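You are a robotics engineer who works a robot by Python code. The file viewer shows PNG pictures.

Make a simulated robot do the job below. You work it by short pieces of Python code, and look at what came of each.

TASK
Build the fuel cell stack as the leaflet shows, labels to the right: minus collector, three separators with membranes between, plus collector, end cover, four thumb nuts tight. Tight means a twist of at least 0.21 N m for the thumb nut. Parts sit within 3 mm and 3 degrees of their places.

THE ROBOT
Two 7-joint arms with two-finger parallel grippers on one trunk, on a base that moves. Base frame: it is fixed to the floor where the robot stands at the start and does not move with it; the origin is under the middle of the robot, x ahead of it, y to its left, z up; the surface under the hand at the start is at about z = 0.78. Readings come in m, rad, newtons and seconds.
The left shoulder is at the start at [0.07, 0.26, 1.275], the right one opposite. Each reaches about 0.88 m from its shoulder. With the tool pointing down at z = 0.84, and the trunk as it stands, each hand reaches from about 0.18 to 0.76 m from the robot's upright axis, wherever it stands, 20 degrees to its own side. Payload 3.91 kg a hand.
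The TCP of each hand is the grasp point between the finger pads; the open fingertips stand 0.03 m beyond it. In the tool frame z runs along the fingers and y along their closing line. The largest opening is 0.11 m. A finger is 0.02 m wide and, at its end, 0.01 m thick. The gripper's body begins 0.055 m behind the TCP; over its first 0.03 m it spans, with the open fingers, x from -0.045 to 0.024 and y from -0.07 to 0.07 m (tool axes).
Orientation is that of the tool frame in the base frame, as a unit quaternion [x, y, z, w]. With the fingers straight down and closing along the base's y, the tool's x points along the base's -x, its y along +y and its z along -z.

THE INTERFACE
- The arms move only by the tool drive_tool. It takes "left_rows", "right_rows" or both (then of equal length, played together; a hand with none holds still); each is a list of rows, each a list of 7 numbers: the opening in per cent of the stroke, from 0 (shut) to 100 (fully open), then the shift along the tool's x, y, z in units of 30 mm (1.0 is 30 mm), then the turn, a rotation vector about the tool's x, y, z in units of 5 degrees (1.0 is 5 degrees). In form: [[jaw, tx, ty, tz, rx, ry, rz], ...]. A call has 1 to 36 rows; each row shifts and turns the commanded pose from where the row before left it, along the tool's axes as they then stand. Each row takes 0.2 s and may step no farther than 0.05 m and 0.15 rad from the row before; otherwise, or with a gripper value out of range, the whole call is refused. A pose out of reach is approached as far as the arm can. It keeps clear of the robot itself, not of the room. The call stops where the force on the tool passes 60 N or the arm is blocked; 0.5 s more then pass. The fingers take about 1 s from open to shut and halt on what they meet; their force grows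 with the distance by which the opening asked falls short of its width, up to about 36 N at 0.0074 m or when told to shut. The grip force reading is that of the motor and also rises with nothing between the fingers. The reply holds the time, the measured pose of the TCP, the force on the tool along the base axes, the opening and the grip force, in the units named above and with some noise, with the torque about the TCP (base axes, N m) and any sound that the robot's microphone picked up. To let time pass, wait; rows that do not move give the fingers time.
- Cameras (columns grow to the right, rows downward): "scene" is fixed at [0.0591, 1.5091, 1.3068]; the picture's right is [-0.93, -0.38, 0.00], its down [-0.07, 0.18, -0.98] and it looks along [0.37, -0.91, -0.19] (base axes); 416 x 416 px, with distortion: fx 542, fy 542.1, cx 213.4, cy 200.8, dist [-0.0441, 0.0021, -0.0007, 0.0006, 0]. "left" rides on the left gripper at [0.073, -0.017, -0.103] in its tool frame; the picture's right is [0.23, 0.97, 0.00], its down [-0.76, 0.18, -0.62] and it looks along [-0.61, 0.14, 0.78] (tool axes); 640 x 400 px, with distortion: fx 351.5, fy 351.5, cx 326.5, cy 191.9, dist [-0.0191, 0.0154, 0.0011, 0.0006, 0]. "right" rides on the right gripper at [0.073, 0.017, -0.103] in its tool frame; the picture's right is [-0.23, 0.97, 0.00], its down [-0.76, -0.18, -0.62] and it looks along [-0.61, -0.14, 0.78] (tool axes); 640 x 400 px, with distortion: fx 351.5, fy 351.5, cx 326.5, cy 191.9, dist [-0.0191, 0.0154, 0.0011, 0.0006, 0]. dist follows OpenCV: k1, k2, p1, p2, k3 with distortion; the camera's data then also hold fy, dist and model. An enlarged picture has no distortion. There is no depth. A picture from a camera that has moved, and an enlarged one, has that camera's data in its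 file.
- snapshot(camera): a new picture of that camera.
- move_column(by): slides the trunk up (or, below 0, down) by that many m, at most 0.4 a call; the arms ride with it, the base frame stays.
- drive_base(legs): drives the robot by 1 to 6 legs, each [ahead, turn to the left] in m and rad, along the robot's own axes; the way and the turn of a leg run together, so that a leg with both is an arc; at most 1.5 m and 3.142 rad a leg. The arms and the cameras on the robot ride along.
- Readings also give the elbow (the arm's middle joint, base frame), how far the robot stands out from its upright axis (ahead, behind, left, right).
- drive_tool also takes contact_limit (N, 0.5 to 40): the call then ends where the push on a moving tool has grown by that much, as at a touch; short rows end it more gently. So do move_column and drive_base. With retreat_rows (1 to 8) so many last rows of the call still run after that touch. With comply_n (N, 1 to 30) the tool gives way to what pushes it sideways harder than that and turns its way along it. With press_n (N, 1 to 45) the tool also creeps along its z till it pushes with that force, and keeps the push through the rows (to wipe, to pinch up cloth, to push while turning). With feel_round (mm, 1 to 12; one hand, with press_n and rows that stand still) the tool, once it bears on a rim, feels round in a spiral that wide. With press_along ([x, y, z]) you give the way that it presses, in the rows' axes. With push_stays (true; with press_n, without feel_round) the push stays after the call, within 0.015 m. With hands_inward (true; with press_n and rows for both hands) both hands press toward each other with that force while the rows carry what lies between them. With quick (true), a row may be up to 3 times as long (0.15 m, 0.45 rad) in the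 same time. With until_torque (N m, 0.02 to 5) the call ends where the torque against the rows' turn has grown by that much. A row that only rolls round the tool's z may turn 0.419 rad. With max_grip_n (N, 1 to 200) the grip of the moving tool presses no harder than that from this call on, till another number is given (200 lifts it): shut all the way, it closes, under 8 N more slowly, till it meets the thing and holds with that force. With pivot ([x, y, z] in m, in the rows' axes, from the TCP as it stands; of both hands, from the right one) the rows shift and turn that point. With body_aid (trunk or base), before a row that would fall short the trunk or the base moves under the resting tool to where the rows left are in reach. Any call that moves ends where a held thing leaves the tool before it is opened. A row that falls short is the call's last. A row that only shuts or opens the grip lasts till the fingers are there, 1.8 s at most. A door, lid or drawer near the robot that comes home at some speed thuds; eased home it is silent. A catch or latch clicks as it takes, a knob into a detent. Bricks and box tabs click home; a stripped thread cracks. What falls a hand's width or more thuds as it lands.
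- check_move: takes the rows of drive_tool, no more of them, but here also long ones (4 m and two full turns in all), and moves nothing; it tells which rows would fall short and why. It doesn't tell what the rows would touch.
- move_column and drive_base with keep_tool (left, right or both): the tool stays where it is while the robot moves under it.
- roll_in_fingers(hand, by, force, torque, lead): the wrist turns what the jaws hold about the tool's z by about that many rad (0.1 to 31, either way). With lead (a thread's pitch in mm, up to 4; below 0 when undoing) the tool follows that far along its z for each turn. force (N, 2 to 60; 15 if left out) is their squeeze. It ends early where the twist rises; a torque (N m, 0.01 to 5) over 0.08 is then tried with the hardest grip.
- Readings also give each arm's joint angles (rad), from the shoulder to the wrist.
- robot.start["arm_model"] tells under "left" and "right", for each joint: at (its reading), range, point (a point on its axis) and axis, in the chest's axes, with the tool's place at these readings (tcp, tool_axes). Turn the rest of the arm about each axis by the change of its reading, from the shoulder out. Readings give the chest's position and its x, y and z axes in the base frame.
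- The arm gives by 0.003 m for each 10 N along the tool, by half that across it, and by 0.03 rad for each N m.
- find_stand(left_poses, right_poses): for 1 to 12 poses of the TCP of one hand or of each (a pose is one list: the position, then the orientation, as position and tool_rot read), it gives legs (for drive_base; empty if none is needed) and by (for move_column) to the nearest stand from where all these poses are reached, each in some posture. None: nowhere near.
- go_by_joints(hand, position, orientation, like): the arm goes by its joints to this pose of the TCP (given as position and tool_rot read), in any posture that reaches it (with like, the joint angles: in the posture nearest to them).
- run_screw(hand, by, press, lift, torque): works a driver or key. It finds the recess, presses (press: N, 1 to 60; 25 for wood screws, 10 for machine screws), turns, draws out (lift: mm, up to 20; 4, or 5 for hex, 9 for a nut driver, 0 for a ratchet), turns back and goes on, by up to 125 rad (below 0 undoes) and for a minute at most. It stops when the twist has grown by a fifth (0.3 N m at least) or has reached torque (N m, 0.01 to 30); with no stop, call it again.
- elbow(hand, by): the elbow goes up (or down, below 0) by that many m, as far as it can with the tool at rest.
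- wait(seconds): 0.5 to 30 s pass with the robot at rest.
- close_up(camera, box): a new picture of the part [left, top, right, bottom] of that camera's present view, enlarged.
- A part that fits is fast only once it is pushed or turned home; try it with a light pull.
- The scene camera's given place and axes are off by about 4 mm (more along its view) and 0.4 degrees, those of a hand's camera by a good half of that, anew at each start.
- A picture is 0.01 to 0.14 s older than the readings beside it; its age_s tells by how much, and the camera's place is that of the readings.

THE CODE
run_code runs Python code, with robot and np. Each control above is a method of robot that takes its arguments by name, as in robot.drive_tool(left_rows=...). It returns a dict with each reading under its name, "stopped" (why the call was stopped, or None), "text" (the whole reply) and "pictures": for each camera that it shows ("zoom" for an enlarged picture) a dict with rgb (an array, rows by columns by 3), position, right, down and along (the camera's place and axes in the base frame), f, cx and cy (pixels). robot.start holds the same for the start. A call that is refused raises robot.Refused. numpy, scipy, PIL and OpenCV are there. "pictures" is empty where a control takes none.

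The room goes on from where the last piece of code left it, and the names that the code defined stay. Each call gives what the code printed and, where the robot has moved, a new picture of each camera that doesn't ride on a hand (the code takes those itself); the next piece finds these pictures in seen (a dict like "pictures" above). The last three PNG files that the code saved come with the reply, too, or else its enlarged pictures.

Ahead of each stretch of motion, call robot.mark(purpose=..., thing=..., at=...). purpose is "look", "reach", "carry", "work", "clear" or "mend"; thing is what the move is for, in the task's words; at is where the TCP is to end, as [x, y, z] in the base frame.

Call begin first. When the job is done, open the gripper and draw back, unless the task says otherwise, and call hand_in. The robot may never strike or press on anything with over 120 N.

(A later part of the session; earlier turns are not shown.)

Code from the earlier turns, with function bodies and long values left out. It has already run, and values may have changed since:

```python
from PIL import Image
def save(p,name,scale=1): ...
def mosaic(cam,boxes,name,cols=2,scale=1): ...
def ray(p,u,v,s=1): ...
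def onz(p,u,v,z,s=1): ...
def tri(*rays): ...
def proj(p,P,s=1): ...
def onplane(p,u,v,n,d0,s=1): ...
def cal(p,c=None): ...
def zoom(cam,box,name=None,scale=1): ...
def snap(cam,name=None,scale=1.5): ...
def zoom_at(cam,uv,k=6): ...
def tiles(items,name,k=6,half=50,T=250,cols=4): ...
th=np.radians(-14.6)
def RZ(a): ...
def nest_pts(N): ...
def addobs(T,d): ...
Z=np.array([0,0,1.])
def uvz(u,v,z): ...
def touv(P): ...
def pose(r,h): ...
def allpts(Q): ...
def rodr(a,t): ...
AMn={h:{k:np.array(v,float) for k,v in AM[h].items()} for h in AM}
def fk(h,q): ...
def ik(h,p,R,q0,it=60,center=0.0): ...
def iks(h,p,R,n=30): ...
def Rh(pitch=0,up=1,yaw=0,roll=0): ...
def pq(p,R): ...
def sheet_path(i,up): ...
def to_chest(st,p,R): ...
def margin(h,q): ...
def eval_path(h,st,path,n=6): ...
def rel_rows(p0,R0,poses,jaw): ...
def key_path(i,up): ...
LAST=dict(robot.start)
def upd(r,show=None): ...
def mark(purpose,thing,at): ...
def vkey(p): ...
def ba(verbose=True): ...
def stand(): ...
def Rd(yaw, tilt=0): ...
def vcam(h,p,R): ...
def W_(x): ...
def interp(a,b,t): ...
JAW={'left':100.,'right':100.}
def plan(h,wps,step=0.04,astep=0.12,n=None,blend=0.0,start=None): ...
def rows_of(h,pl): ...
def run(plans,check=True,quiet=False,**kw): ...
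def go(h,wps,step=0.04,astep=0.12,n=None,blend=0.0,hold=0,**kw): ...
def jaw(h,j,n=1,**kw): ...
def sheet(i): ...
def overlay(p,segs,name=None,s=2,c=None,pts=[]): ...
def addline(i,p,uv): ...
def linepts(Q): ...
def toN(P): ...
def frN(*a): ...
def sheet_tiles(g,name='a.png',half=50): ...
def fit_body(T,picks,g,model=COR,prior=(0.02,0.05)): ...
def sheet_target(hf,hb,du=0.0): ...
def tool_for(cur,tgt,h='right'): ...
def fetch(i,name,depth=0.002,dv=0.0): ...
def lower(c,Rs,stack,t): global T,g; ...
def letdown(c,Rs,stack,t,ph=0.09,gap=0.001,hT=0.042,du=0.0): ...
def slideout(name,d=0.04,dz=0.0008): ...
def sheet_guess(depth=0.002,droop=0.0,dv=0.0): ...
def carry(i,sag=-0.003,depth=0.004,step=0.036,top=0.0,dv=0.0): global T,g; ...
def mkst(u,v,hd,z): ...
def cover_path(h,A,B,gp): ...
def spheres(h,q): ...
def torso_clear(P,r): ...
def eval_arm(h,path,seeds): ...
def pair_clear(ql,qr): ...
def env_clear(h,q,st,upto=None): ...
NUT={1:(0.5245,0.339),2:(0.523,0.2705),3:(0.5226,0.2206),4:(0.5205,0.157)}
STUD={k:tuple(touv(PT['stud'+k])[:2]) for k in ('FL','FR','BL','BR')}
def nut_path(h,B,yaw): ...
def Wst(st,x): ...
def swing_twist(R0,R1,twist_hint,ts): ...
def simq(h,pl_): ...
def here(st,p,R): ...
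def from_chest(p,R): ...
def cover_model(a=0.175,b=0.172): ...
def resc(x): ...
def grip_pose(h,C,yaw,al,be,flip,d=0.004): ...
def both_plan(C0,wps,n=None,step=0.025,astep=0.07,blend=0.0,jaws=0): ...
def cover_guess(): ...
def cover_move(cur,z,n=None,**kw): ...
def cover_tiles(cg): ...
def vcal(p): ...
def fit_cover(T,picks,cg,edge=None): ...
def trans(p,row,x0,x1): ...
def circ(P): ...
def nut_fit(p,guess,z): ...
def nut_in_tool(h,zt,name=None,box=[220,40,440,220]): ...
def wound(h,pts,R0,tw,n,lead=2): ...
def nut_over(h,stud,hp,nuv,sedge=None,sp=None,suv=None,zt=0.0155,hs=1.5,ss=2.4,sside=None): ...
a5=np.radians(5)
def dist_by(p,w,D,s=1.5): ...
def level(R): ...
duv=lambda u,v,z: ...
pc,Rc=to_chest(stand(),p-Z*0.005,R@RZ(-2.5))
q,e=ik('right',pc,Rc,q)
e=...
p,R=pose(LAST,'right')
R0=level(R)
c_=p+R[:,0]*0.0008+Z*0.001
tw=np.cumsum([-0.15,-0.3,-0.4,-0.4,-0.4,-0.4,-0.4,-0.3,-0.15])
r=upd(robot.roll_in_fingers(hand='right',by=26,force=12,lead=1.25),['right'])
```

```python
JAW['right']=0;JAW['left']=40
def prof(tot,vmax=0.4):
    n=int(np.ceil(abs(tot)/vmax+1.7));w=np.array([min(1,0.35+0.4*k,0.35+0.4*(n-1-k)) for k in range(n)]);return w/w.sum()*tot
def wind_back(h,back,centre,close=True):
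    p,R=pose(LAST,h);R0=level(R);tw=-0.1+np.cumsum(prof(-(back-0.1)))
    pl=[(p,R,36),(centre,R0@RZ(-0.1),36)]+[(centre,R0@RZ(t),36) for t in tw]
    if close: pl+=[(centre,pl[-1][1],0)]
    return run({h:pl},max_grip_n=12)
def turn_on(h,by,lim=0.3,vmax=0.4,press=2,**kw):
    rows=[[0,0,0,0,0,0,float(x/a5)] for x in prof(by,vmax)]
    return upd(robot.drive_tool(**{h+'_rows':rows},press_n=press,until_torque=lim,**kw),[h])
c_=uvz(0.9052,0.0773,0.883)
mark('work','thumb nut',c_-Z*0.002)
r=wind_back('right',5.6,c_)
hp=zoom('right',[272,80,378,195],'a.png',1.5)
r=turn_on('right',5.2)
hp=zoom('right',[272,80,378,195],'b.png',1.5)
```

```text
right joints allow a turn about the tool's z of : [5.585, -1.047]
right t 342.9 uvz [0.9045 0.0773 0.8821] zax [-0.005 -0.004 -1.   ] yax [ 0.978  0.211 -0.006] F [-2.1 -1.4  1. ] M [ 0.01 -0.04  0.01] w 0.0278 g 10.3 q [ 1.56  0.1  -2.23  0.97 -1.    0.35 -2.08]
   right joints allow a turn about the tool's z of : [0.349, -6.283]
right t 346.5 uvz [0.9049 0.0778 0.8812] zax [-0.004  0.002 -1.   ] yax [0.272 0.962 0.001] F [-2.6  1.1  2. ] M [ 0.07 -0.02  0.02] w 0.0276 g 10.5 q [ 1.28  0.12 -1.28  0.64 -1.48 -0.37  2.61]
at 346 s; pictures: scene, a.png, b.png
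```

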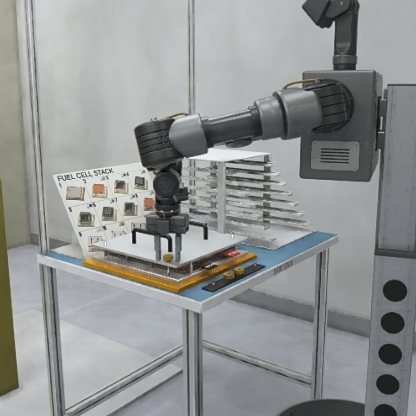

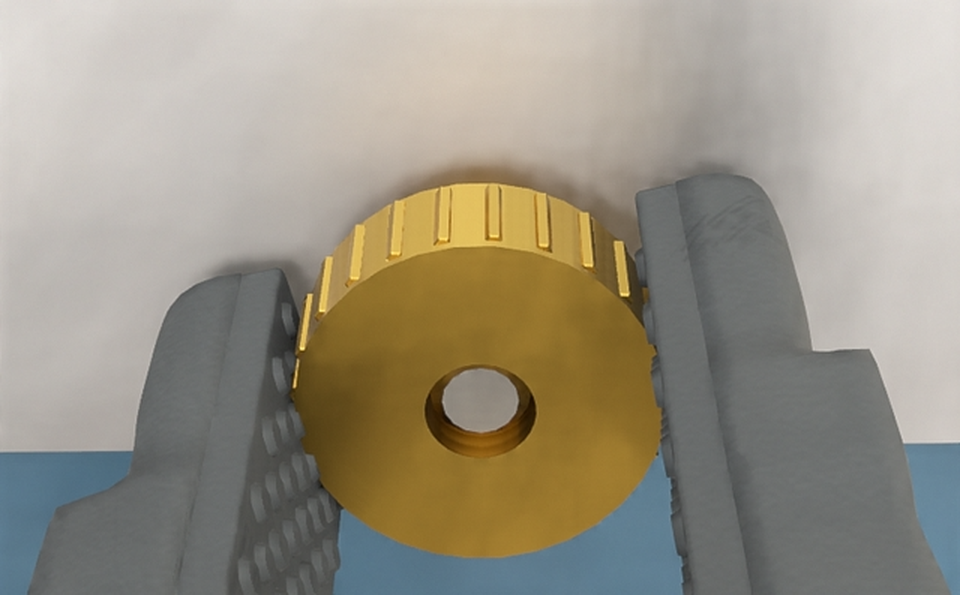

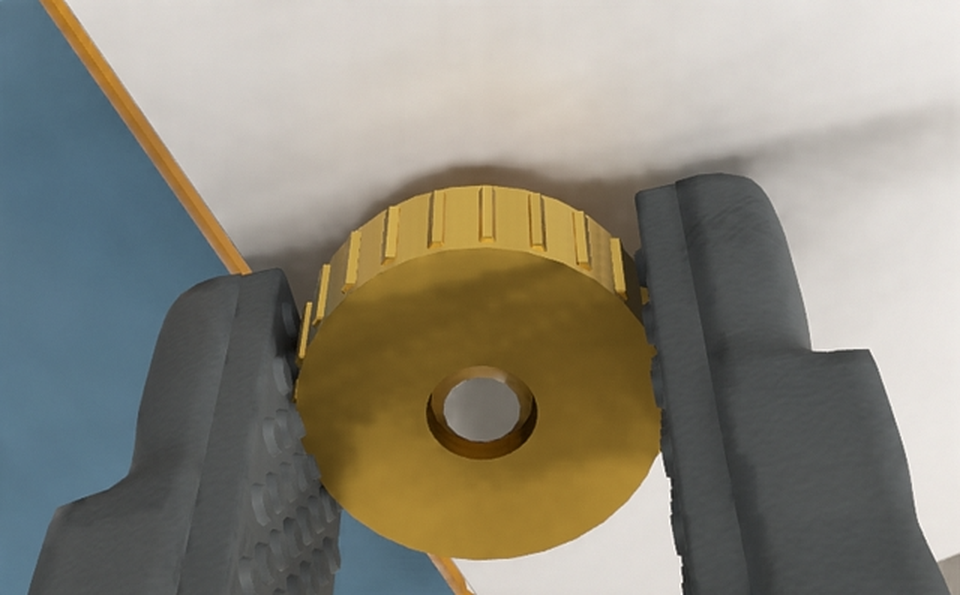

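```python
c_=uvz(0.9046,0.0777,0.8822)
mark('work','thumb nut',c_-Z*0.001)
r=wind_back('right',5.0,c_)
hp=zoom('right',[272,80,378,195],'a.png',1.5)
r=turn_on('right',4.9,vmax=0.3)
print(r['text'])
hp=zoom('right',[272,80,378,195],'b.png',1.5)
s_=robot.snapshot(camera='right');print(s_.keys())
```

```text
right joints allow a turn about the tool's z of : [5.236, -1.396]
right t 351.4 uvz [0.9058 0.0765 0.8812] zax [-0.001 -0.004 -1.   ] yax [ 1.     0.017 -0.001] F [-1.4  1.1 -0.1] M [0.02 0.03 0.02] w 0.0284 g 9.8 q [ 1.57  0.1  -2.25  0.99 -0.98  0.35 -1.86]
   right joints allow a turn about the tool's z of : [0.349, -6.283]
right t 356.7 uvz [0.9056 0.0783 0.878 ] zax [ 0.    -0.002 -1.   ] yax [ 0.164  0.987 -0.002] F [-0.5  2.3  2.6] M [0.04 0.   0.22] w 0.0279 g 10.9 q [ 1.27  0.12 -1.26  0.64 -1.48 -0.39  2.49]
time: 356.7
left_position: [0.7254, 0.216, 0.8789]
left_tool_rot: [0.777, -0.629, 0.0, -0.001]
left_contact_force: [0.1, -0.9, -0.1]
left_moment: [0.02, -0.01, 0.0]
left_width: 0.0445
left_grasp_force: 0.1
left_joint angles: [1.351, 0.52, -1.698, 1.749, -1.37, -0.232, -1.763]
left_elbow: [0.634, 0.4212, 1.1961]
right_position: [0.8961, -0.1525, 0.878]
right_tool_rot: [0.208, 0.978, -0.001, 0.0]
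right_contact_force: [0.1, 2.4, 2.6]
right_moment: [0.04, -0.01, 0.22]
right_width: 0.0279
right_grasp_force: 10.9
right_joint angles: [1.271, 0.12, -1.262, 0.635, -1.482, -0.391, 2.489]
right_elbow: [0.6991, -0.2739, 1.1725]
right joints allow a turn about the tool's z of: [0.349, -6.283]
trunk travel left (down, up): [-0.785, 0.155]
robot x, y, heading: [0.2512, -0.0154, 0.05]
stands out: [0.708, 0.284, 0.49, 0.354]
chest position: [0.2503, -0.0153, 1.2755]
chest axes: [[0.9988, 0.0488, 0.0], [-0.0488, 0.9988, -0.0004], [-0.0001, 0.0004, 1.0]]
dict_keys(['stopped', 'text', 'taken', 'pictures'])
at 357 s; pictures: scene, a.png, b.png
```

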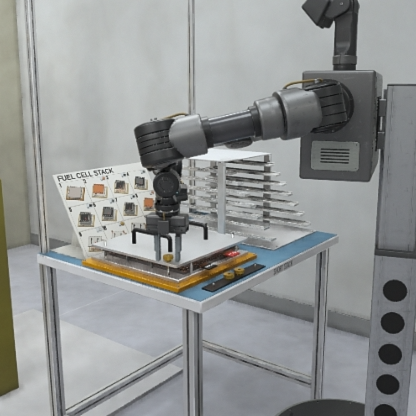

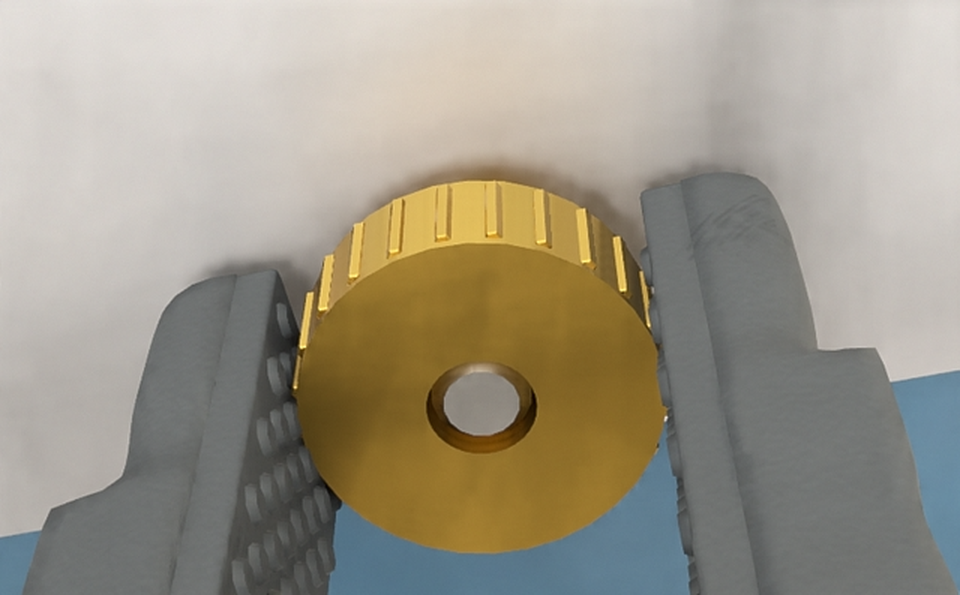

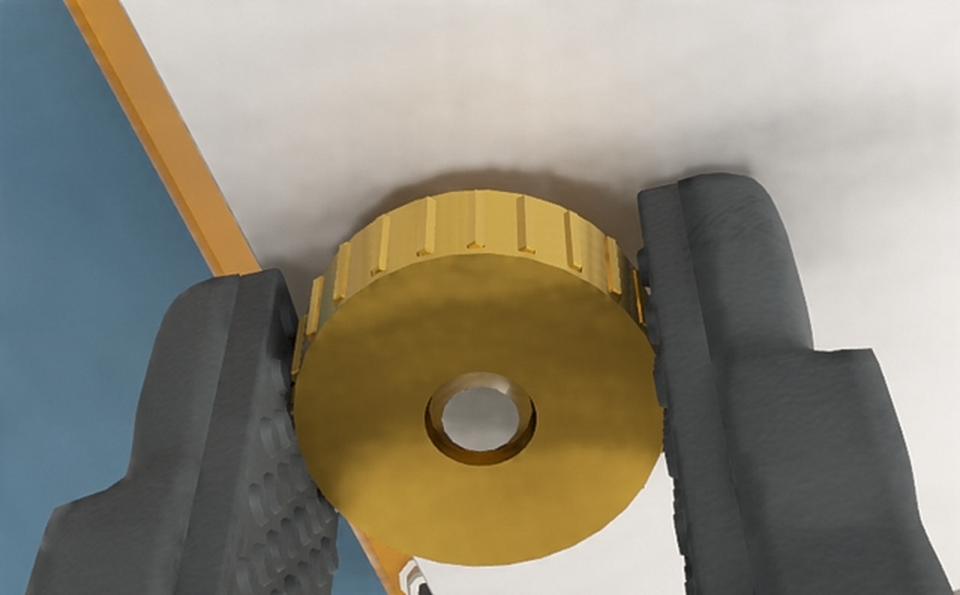

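```python
pl_,Rl=pose(LAST,'left');pr_,Rr=pose(LAST,'right')
cr=uvz(0.9055,0.0778,0.8818);cl=pl_+Rl[:,0]*0.001+Z*0.0025
mark('work','thumb nuts',cr)
tw=-0.1+np.cumsum(prof(-1.1));R0=level(Rr)
Rp=[(pr_,Rr,36),(cr,R0@RZ(-0.1),36)]+[(cr,R0@RZ(t),36) for t in tw];Rp+=[(cr,Rp[-1][1],0)]
L=[(pl_,Rl,40)]*(len(Rp)-3)+[(cl,Rl,36)]*2+[(cl,Rl,0)]
r=run({'left':L,'right':Rp},max_grip_n=21)
hl=zoom('left',[272,80,378,195]);hp=zoom('right',[272,80,378,195])
rows=[[0,0,0,0,0,0,0.03/a5]]*10
r=upd(robot.drive_tool(left_rows=rows,right_rows=rows,until_torque=0.36),['left','right'])
print(r['text'])
hl2=zoom('left',[272,80,378,195]);hp2=zoom('right',[272,80,378,195])
Image.fromarray(np.vstack([np.hstack([hl['rgb'],hp['rgb']]),np.hstack([hl2['rgb'],hp2['rgb']])])).save('a.png')
```

```text
left joints allow a turn about the tool's z of : [1.222, -4.712]
   right joints allow a turn about the tool's z of : [1.571, -5.061]
left t 359.7 uvz [0.6472 0.3902 0.8807] zax [ 0.002 -0.001 -1.   ] yax [-0.894 -0.448 -0.001] F [ 1.  -0.4  0.4] M [-0.08 -0.05 -0.04] w 0.0278 g 19.2 q [ 1.38  0.52 -1.74  1.76 -1.34 -0.21 -1.75]
right t 359.7 uvz [0.9055 0.0767 0.8816] zax [-0.003  0.    -1.   ] yax [-0.857  0.515  0.003] F [-3.5  1.8  0.2] M [ 0.02 -0.01 -0.07] w 0.0279 g 19.0 q [ 1.47  0.13 -1.94  0.87 -1.21  0.16  1.63]
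STOPPED: stopped in row 3 (left hand): the torque grew by the amount asked; the commanded pose is now the measured one
   left joints allow a turn about the tool's z of : [1.222, -4.712]
   right joints allow a turn about the tool's z of : [1.571, -5.061]
   stopped in row 3 (left hand) : the torque grew by the amount asked; the commanded pose is now the measured one
left t 360.8 uvz [0.647  0.3907 0.8806] zax [ 0.003 -0.004 -1.   ] yax [-0.917 -0.399 -0.001] F [-0.3  0.3  0.7] M [-0.03  0.1  -0.12] w 0.0278 g 20.0 q [ 1.42  0.51 -1.81  1.77 -1.28 -0.19 -1.79]
right t 360.8 uvz [0.905  0.0776 0.8827] zax [-0.001  0.002 -1.   ] yax [-0.826  0.564  0.002] F [-0.3  0.2  0.2] M [-0.13 -0.11 -0.19] w 0.0278 g 18.3 q [ 1.46  0.14 -1.92  0.88 -1.22  0.15  1.68]
time: 360.8
left_position: [0.7246, 0.215, 0.8806]
left_tool_rot: [0.76, -0.65, 0.002, 0.001]
left_contact_force: [-0.2, 0.4, 0.7]
left_moment: [0.0, 0.1, -0.12]
left_width: 0.0278
left_grasp_force: 20.0
left_joint angles: [1.424, 0.511, -1.812, 1.768, -1.285, -0.187, -1.787]
left_elbow: [0.6392, 0.4198, 1.2169]
right_position: [0.8953, -0.153, 0.8827]
right_tool_rot: [-0.351, 0.937, 0.001, 0.0]
right_contact_force: [-0.2, 0.3, 0.2]
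right_moment: [-0.15, -0.07, -0.19]
right_width: 0.0278
right_grasp_force: 18.3
right_joint angles: [1.463, 0.14, -1.916, 0.876, -1.222, 0.147, 1.684]
right_elbow: [0.7093, -0.2804, 1.224]
left joints allow a turn about the tool's z of: [1.222, -4.712]
right joints allow a turn about the tool's z of: [1.571, -5.061]
trunk travel left (down, up): [-0.785, 0.155]
robot x, y, heading: [0.2512, -0.0154, 0.05]
stands out: [0.692, 0.284, 0.49, 0.365]
chest position: [0.2496, -0.0164, 1.2737]
chest axes: [[0.9988, 0.0486, -0.0001], [-0.0486, 0.9988, 0.0], [0.0001, 0.0, 1.0]]
stopped in row 3 (left hand): the torque grew by the amount asked; the commanded pose is now the measured one
at 361 s; pictures: scene, a.png
```

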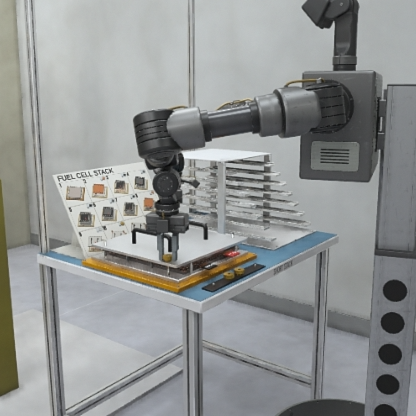

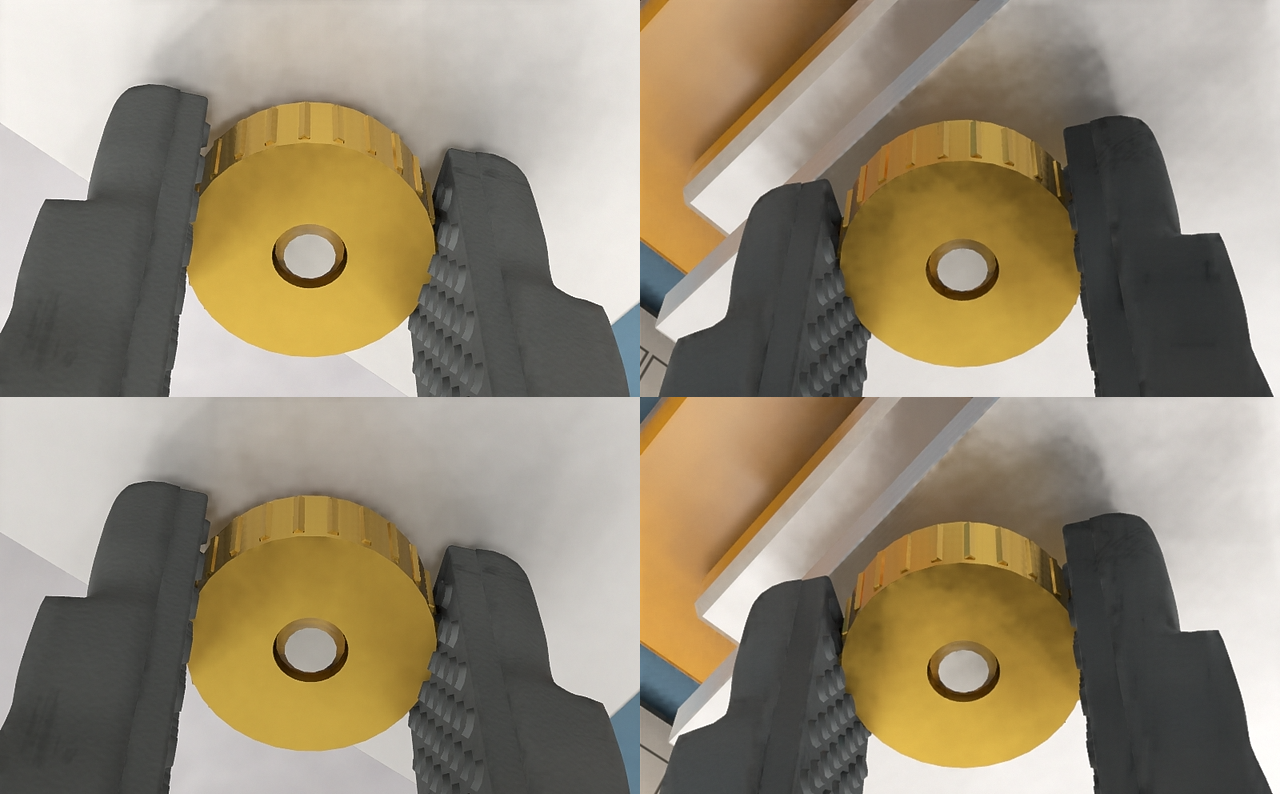

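```python
rows=[[0,0,0,0,0,0,0.02/a5]]*4
r=upd(robot.drive_tool(left_rows=rows,right_rows=rows),['left','right'])
print([l for l in r['text'].split('\n') if 'sound' in l or 'heard' in l])
hl3=zoom('left',[272,80,378,195]);hp3=zoom('right',[272,80,378,195])
Image.fromarray(np.vstack([np.hstack([hl2['rgb'],hp2['rgb']]),np.hstack([hl3['rgb'],hp3['rgb']])])).save('a.png')
```

```text
left joints allow a turn about the tool's z of : [1.222, -4.887]
   right joints allow a turn about the tool's z of : [1.396, -5.236]
left t 362.5 uvz [0.6471 0.3905 0.8807] zax [ 0.001 -0.003 -1.   ] yax [-0.94 -0.34  0.  ] F [-0.4 -0.1  0.2] M [-0.08  0.09  0.23] w 0.0278 g 20.8 q [ 1.47  0.5  -1.88  1.78 -1.23 -0.16 -1.84]
right t 362.5 uvz [0.905  0.0778 0.8826] zax [ 0.003  0.002 -1.   ] yax [-0.785  0.62  -0.001] F [-0.6 -1.6  2.3] M [0.09 0.17 0.23] w 0.0278 g 18.2 q [ 1.46  0.15 -1.9   0.88 -1.23  0.12  1.75]
[]
at 363 s; pictures: scene, a.png
```

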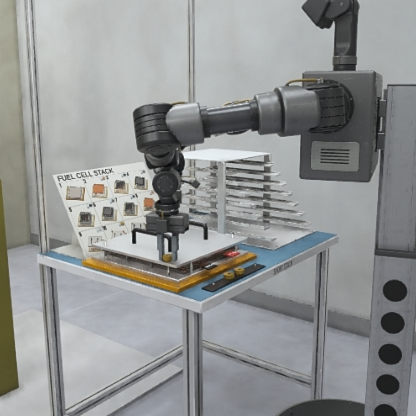

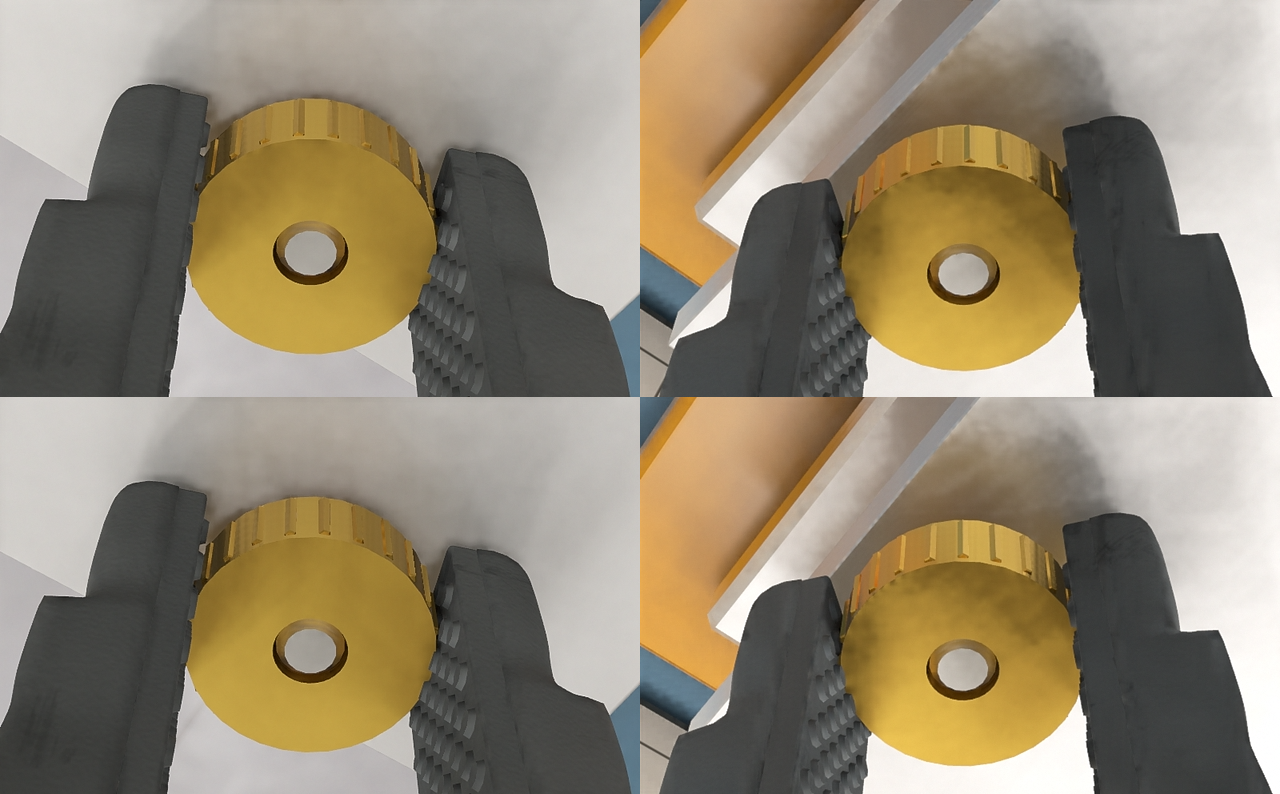

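```python
rows=[[0,0,0,0,0,0,0]]*2+[[0,0,0,0,0,0,0.025/a5]]*4
r=upd(robot.drive_tool(left_rows=rows,right_rows=rows,max_grip_n=31),['left','right'])
hl4=zoom('left',[272,80,378,195]);hp4=zoom('right',[272,80,378,195])
Image.fromarray(np.vstack([np.hstack([hl3['rgb'],hp3['rgb']]),np.hstack([hl4['rgb'],hp4['rgb']])])).save('a.png')
```

```text
left joints allow a turn about the tool's z of : [1.047, -4.887]
   right joints allow a turn about the tool's z of : [1.396, -5.236]
left t 364.1 uvz [0.6472 0.3887 0.8799] zax [-0.001 -0.006 -1.   ] yax [-0.969 -0.247  0.003] F [-4.  -1.4  0.1] M [0.01 0.01 0.35] w 0.0279 g 29.1 q [ 1.47  0.5  -1.89  1.77 -1.22 -0.15 -1.93]
right t 364.1 uvz [0.905  0.0779 0.8826] zax [ 0.003  0.002 -1.   ] yax [-0.727  0.686 -0.001] F [ 1.  -0.6  0. ] M [-0.08 -0.09  0.4 ] w 0.0274 g 28.3 q [ 1.45  0.14 -1.87  0.87 -1.24  0.11  1.82]
at 364 s; pictures: scene, a.png
```

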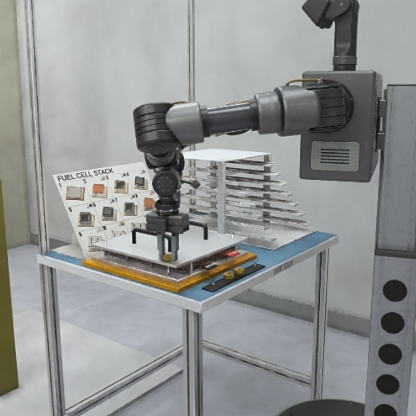

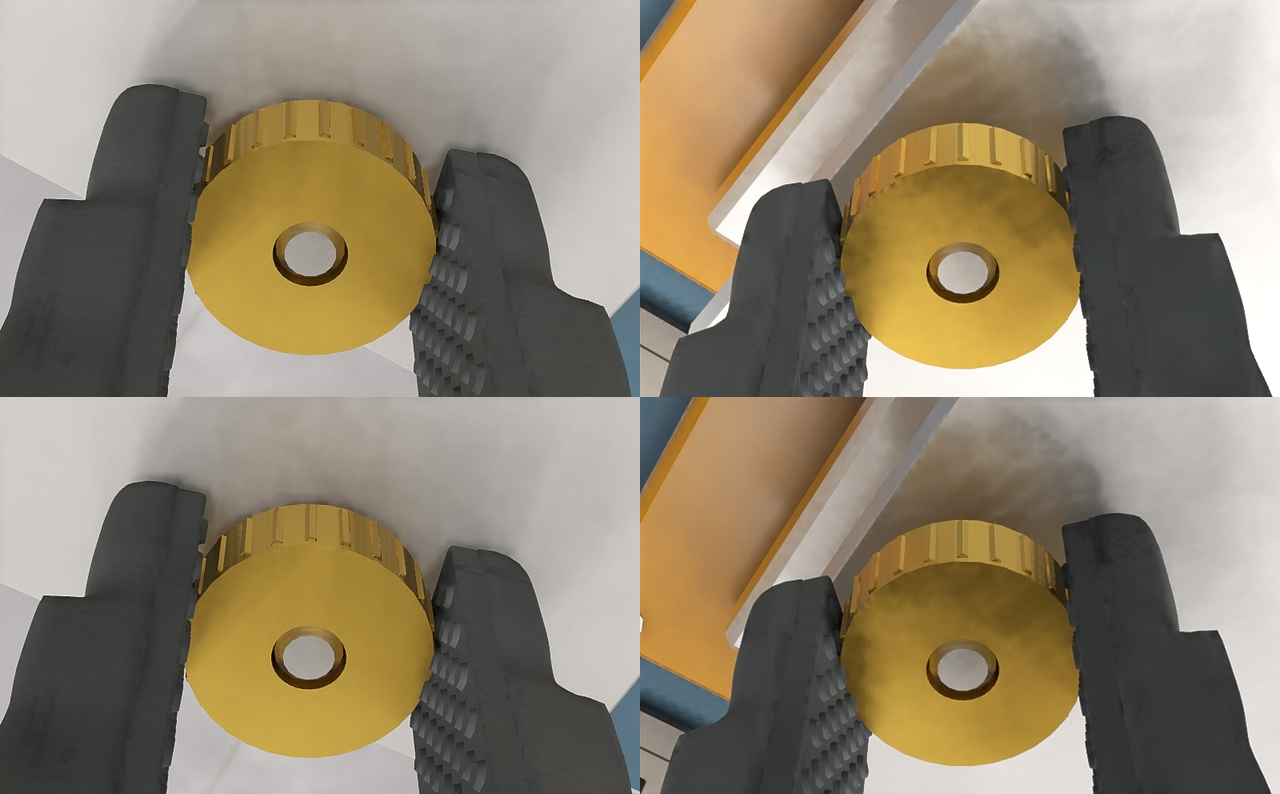

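```python
a=zoom('scene',[195,235,265,305],'a.png',2.4)
print({k:touv(v) if len(v)==3 else v for k,v in NUT.items()})
def yaw_of(R): # yaw such that Rd(yaw)=R
    x=touv(-R[:,0]);return np.arctan2(x[1],x[0])
for h in ('left','right'): print(h,yaw_of(pose(LAST,h)[1]),LAST[h+'_joint angles'])
st0=stand()
def path_q(h,q,poses,sts):
    out=[]
    for (p,R),st in zip(poses,sts):
        q,e=ik(h,*to_chest(st,p,R),q);out.append((q,e))
    return out
def lin(pa,ya,pb,yb,n=10): return [(pa+(pb-pa)*t,Rd(ya+(yb-ya)*t)) for t in np.linspace(0,1,n+1)[1:]]
pl_,Rl=pose(LAST,'left');pr_,Rr=pose(LAST,'right');yl,yr=yaw_of(Rl),yaw_of(Rr)
for h,p0,y0,n_,ys in (('left',pl_,yl,uvz(0.523,0.2705,0.8175),[-np.pi,0,np.pi,2*np.pi]),('right',pr_,yr,uvz(0.5226,0.2206,0.8175),[np.pi/2,1.5*np.pi,-np.pi/2])):
    for y in ys:
        o=path_q(h,np.array(LAST[h+'_joint angles']),lin(p0,y0,n_,y,20),[st0]*20)
        print(h,round(y,2),o[-1][0].round(2),round(max(e for _,e in o),4))
```

```text
{1: (0.5245, 0.339), 2: (0.523, 0.2705), 3: (0.5226, 0.2206), 4: (0.5205, 0.157)}
left 1.8199646723666085 [1.471, 0.496, -1.892, 1.772, -1.223, -0.154, -1.93]
right 0.8141671404234292 [1.45, 0.145, -1.873, 0.871, -1.244, 0.106, 1.824]
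left -3.14 [ 2.55 -0.37 -2.54  1.96  0.71  0.98 -2.97] 0.8386
left 0 [ 1.61 -0.02 -2.54  2.11 -0.63 -0.4  -2.97] 0.0467
left 3.14 [ 1.21  0.3  -1.89  2.08 -1.36 -0.51 -0.1 ] 0.0002
left 6.28 [ 1.15  0.32 -1.81  2.07 -1.44 -0.53  2.97] 0.0173
right 1.57 [ 1.23 -0.28 -1.92  1.59 -1.33 -0.33  2.19] 0.0
right 4.71 [ 1.41 -0.37 -2.16  1.64 -1.05 -0.18 -0.83] 0.0008
right -1.57 [ 0.17 -0.19 -0.97  1.72  0.08 -1.97  2.78] 0.173
at 364 s; pictures: a.png
```

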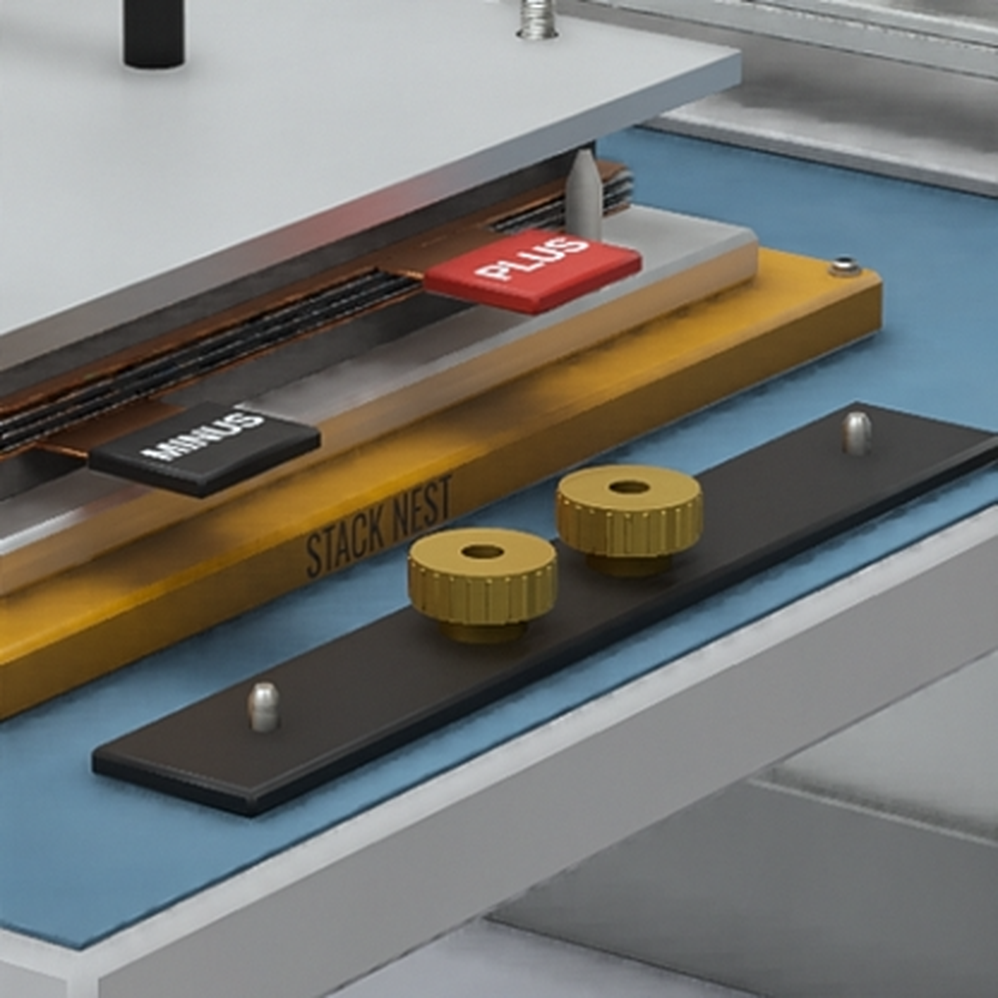

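```python
def st_at(hd,dz=0,ahead=0): 
    return (st0[0],st0[1],th+np.radians(hd),st0[3]+dz)
def family(h,p,R,st,q0):
    pc,Rc=to_chest(st,p,R);q,e=ik(h,pc,Rc,q0)
    if e>1e-3: return None
    out=[q]
    for sgn in (1,-1):
        qq=q.copy()
        for k in range(12):
            pp,RR,pts,ax=fk(h,qq);J=np.r_[np.cross(ax,pp-pts).T,ax.T];n=np.linalg.svd(J)[2][-1];n*=np.sign(n[2])*sgn
            qq,e=ik(h,pc,Rc,qq+n*0.15)
            if e>1e-3: break
            out.append(qq)
    return sorted(out,key=lambda q:q[2])
for hd in (-5,-10,-14,-18):
    st=st_at(hd)
    for h,k,y,q0 in (('left','BL',np.pi,[1.4,0.2,-1.9,1.0,-1.2,0,0]),('right','FR',np.pi,[1.3,0,-1.9,1.5,-1.2,0,0.5])):
        for z in (0.93,0.88):
            F=family(h,uvz(*STUD[k],z),Rd(y),st,q0)
            if F is None: print(hd,h,z,None);continue
            print(hd,h,z,len(F),F[0].round(2),F[-1].round(2),round(min(env_clear(h,q,st,7) for q in F),3))
```

```text
-5 left 0.93 25 [ 1.77  0.48 -2.54  1.16 -0.8   0.48 -0.7 ] [ 1.44  0.58 -1.58  0.89 -1.44 -0.03 -1.18] 0.093
-5 left 0.88 21 [ 1.66  0.46 -2.54  1.07 -0.74  0.47 -0.7 ] [ 1.28  0.53 -1.33  0.72 -1.44 -0.23 -1.34] 0.08
-5 right 0.93 25 [ 1.9  -0.37 -2.29  1.74 -0.7   0.18  0.42] [ 1.47 -0.18 -1.73  1.64 -1.44 -0.11  0.17] 0.129
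-5 right 0.88 25 [ 1.74 -0.37 -2.31  1.66 -0.76  0.1   0.35] [ 1.33 -0.18 -1.74  1.54 -1.44 -0.23  0.07] 0.096
-10 left 0.93 25 [ 1.81  0.63 -2.54  1.28 -0.82  0.41 -0.69] [ 1.42  0.76 -1.56  1.07 -1.44 -0.05 -1.09] 0.093
-10 left 0.88 25 [ 1.7   0.61 -2.54  1.2  -0.74  0.39 -0.69] [ 1.25  0.71 -1.34  0.93 -1.44 -0.21 -1.22] 0.08
-10 right 0.93 16 [ 1.75 -0.37 -2.09  1.62 -0.98  0.14  0.24] [ 1.46 -0.28 -1.73  1.54 -1.44 -0.1   0.07] 0.141
-10 right 0.88 15 [ 1.59 -0.37 -2.11  1.53 -1.03  0.04  0.16] [ 1.33 -0.28 -1.74  1.44 -1.44 -0.22 -0.03] 0.108
-14 left 0.93 25 [ 1.85  0.76 -2.54  1.35 -0.84  0.35 -0.7 ] [ 1.4   0.89 -1.54  1.18 -1.44 -0.06 -1.04] 0.093
-14 left 0.88 25 [ 1.72  0.73 -2.54  1.28 -0.75  0.33 -0.69] [ 1.2   0.84 -1.31  1.06 -1.44 -0.2  -1.16] 0.08
-14 right 0.93 13 [ 1.57 -0.37 -1.87  1.49 -1.27  0.02  0.05] [ 1.46 -0.35 -1.73  1.45 -1.44 -0.09 -0.01] 0.141
-14 right 0.88 None
-18 left 0.93 25 [ 1.88  0.88 -2.54  1.42 -0.88  0.29 -0.71] [ 1.37  1.01 -1.51  1.27 -1.44 -0.07 -1.01] 0.093
-18 left 0.88 25 [ 1.75  0.85 -2.54  1.35 -0.77  0.28 -0.7 ] [ 1.14  0.96 -1.25  1.16 -1.44 -0.2  -1.12] 0.08
-18 right 0.93 None
-18 right 0.88 None
at 364 s; pictures: none, as the robot has not moved
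```

```python
pl_,Rl=pose(LAST,'left');pr_,Rr=pose(LAST,'right');yl,yr=yaw_of(Rl),yaw_of(Rr)
def path(h,pts,y0,y1,n,j,lead=2,tail=1,blend=0.03):
    P=plan(h,[(p,pose(LAST,h)[1]) for p in pts],n=n,blend=blend)
    w=np.clip((np.arange(1,n+1)-lead)/(n-lead-tail),0,1)
    return [(p,Rd(y0+(y1-y0)*t),j) for (p,_,_),t in zip(P,w)]
H3=uvz(*NUT[3],0.852)
n=33
Rp=path('right',[pr_+Z*0.075,uvz(0.66,0.155,0.957),uvz(0.5226,0.2206,0.915),H3],yr,1.5*np.pi,n,38)
Lp=path('left',[pl_+Z*0.04,uvz(0.58,0.43,0.925)],yl,np.pi,15,38,lead=3);Lp+=[Lp[-1]]*(n-15)
Ql,Qr=simq('left',Lp),simq('right',Rp)
print([round(pair_clear(a,b),3) for a,b in zip(Ql,Qr)]);print(min(env_clear('right',q,stand(),7) for q in Qr))
print(robot.check_move(left_rows=rows_of('left',Lp),right_rows=rows_of('right',Rp))['text'])
print(np.abs(np.array(rows_of('right',Rp))[:,1:]).max(0))
```

```text
[np.float64(0.227), np.float64(0.226), np.float64(0.226), np.float64(0.223), np.float64(0.221), np.float64(0.218), np.float64(0.218), np.float64(0.222), np.float64(0.228), np.float64(0.236), np.float64(0.243), np.float64(0.244), np.float64(0.245), np.float64(0.238), np.float64(0.224), np.float64(0.207), np.float64(0.192), np.float64(0.177), np.float64(0.163), np.float64(0.151), np.float64(0.139), np.float64(0.129), np.float64(0.121), np.float64(0.115), np.float64(0.112), np.float64(0.105), np.float64(0.082), np.float64(0.061), np.float64(0.046), np.float64(0.038), np.float64(0.037), np.float64(0.041), np.float64(0.043)]
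0.08150866260844569
every row is in reach
[0.564  0.5635 0.5655 0.0127 0.0441 1.489 ]
at 364 s; pictures: scene
```

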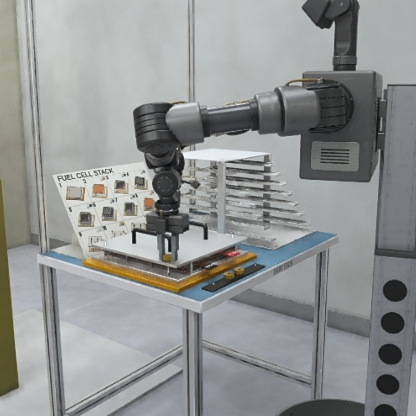

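```python
n=31
Rp=path('right',[pr_+Z*0.075,uvz(0.66,0.155,0.957),uvz(0.5226,0.2206,0.915),H3],yr,1.5*np.pi,n,38)
Lp=path('left',[pl_+Z*0.045,uvz(0.56,0.465,0.925)],yl,np.pi,15,38,lead=3);Lp+=[Lp[-1]]*(n-15)
Ql,Qr=simq('left',Lp),simq('right',Rp)
m=min(pair_clear(a,b) for a,b in zip(Ql,Qr));print(m);assert m>0.045
mark('clear','thumb nuts',pr_)
r=run({'left':[(pl_,Rl,38)],'right':[(pr_,Rr,38)]},max_grip_n=200)
mark('reach','thumb nut',H3)
r=run({'left':Lp+Lp[-1:],'right':Rp+Rp[-1:]})
hp=zoom('right',[220,10,440,200],'b.png',1.5)
a=zoom('scene',[205,235,255,285],'a.png',2.4)
```

```text
0.06874487849759417
   left_mean force : [-0.74, -0.44, -0.71]
   right_mean force : [0.2, -0.06, -0.05]
   left joints allow a turn about the tool's z of : [1.047, -4.887]
   right joints allow a turn about the tool's z of : [1.396, -5.236]
left t 365.8 uvz [0.6482 0.391  0.8801] zax [-0.003 -0.005 -1.   ] yax [-0.971 -0.238  0.004] F [ 0.5 -0.6 -0.3] M [-0.02 -0.01 -0.02] w 0.042 g 0.0 q [ 1.47  0.5  -1.89  1.77 -1.22 -0.15 -1.94]
right t 365.8 uvz [0.9058 0.0769 0.8803] zax [ 0.004  0.    -1.   ] yax [-0.72   0.694 -0.003] F [-0.   0.1 -0.5] M [-0.03  0.02 -0.02] w 0.0414 g 0.0 q [ 1.45  0.14 -1.87  0.87 -1.24  0.11  1.83]
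   left joints allow a turn about the tool's z of : [2.443, -3.491]
   right joints allow a turn about the tool's z of : [3.84, -2.269]
left t 372.4 uvz [0.5589 0.4643 0.9245] zax [ 0.007  0.007 -1.   ] yax [ 0.    -1.    -0.007] F [-0.3 -0.2  0.8] M [-0.01 -0.01 -0.01] w 0.042 g 0.0 q [ 1.6   0.8  -1.96  2.11 -1.24 -0.18 -0.6 ]
right t 372.4 uvz [0.522  0.2227 0.8568] zax [-0.001 -0.002 -1.   ] yax [ 1.     0.001 -0.001] F [-0.   0.4 -1.1] M [ 0.    0.02 -0.04] w 0.0414 g 0.2 q [ 1.45 -0.35 -2.04  1.7  -1.16 -0.17 -0.8 ]
at 372 s; pictures: scene, b.png, a.png
```

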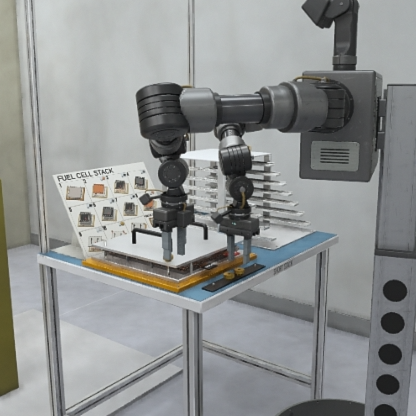

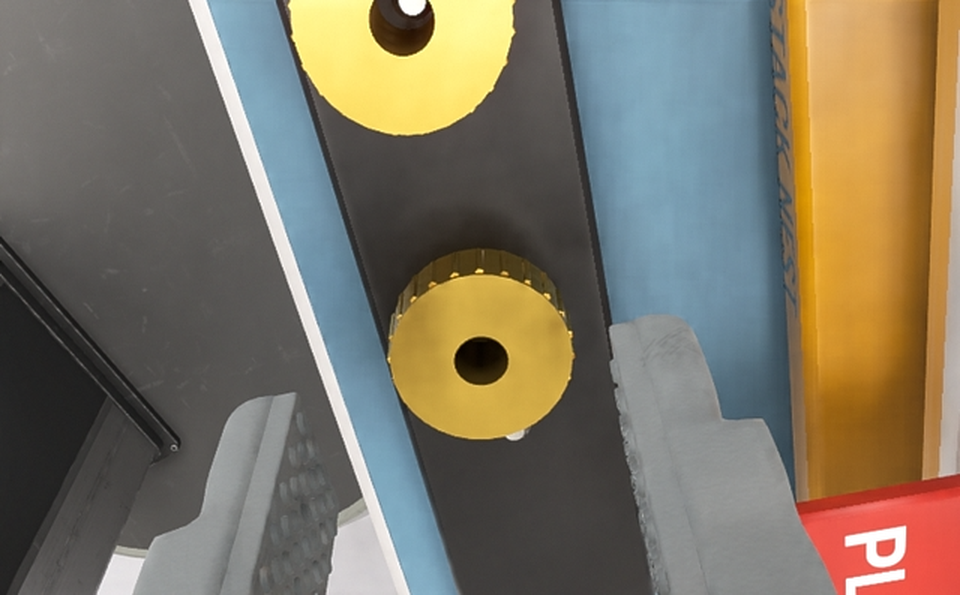

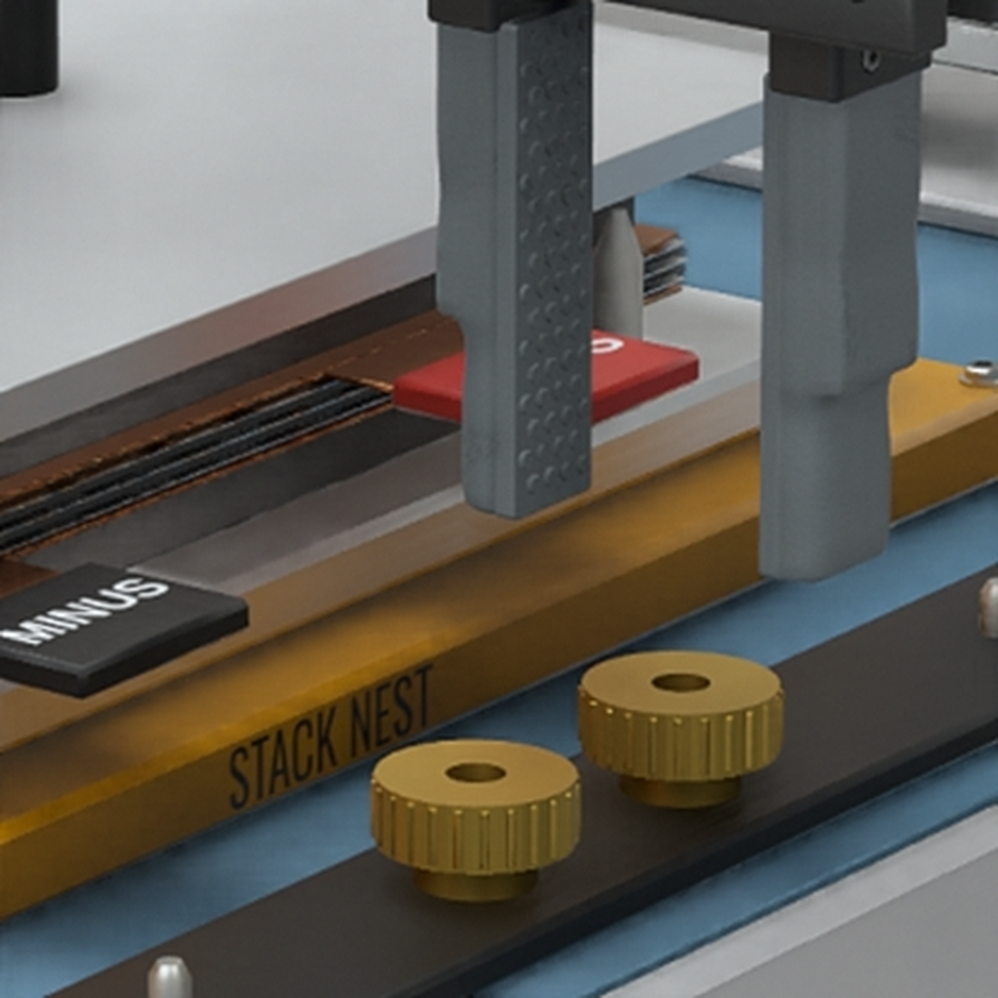

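```python
N=onz(cal(hp),481,361,0.802,1.5);print(touv(N),touv(onz(cal(a),682,683,0.802,2.4)))
G=N+duv(-0.001,0,0.0165)
mark('reach','thumb nut',G)
r=go('right',[(G,Rd(1.5*np.pi))],step=0.015,hold=1)
hp=zoom('right',[272,80,378,195],'b.png',1.5)
a=zoom('scene',[205,235,255,285],'a.png',2.4)
```

```text
[0.5238 0.2184 0.802 ] [0.523  0.2196 0.802 ]
   right joints allow a turn about the tool's z of : [4.014, -2.094]
right t 373.9 uvz [0.5213 0.2201 0.818 ] zax [-0.004 -0.002 -1.   ] yax [ 1.    -0.001 -0.004] F [-0.2 -0.3  0.9] M [-0.01 -0.01 -0.03] w 0.0414 g 0.0 q [ 1.33 -0.33 -2.06  1.62 -1.16 -0.24 -0.88]
at 374 s; pictures: scene, b.png, a.png
```

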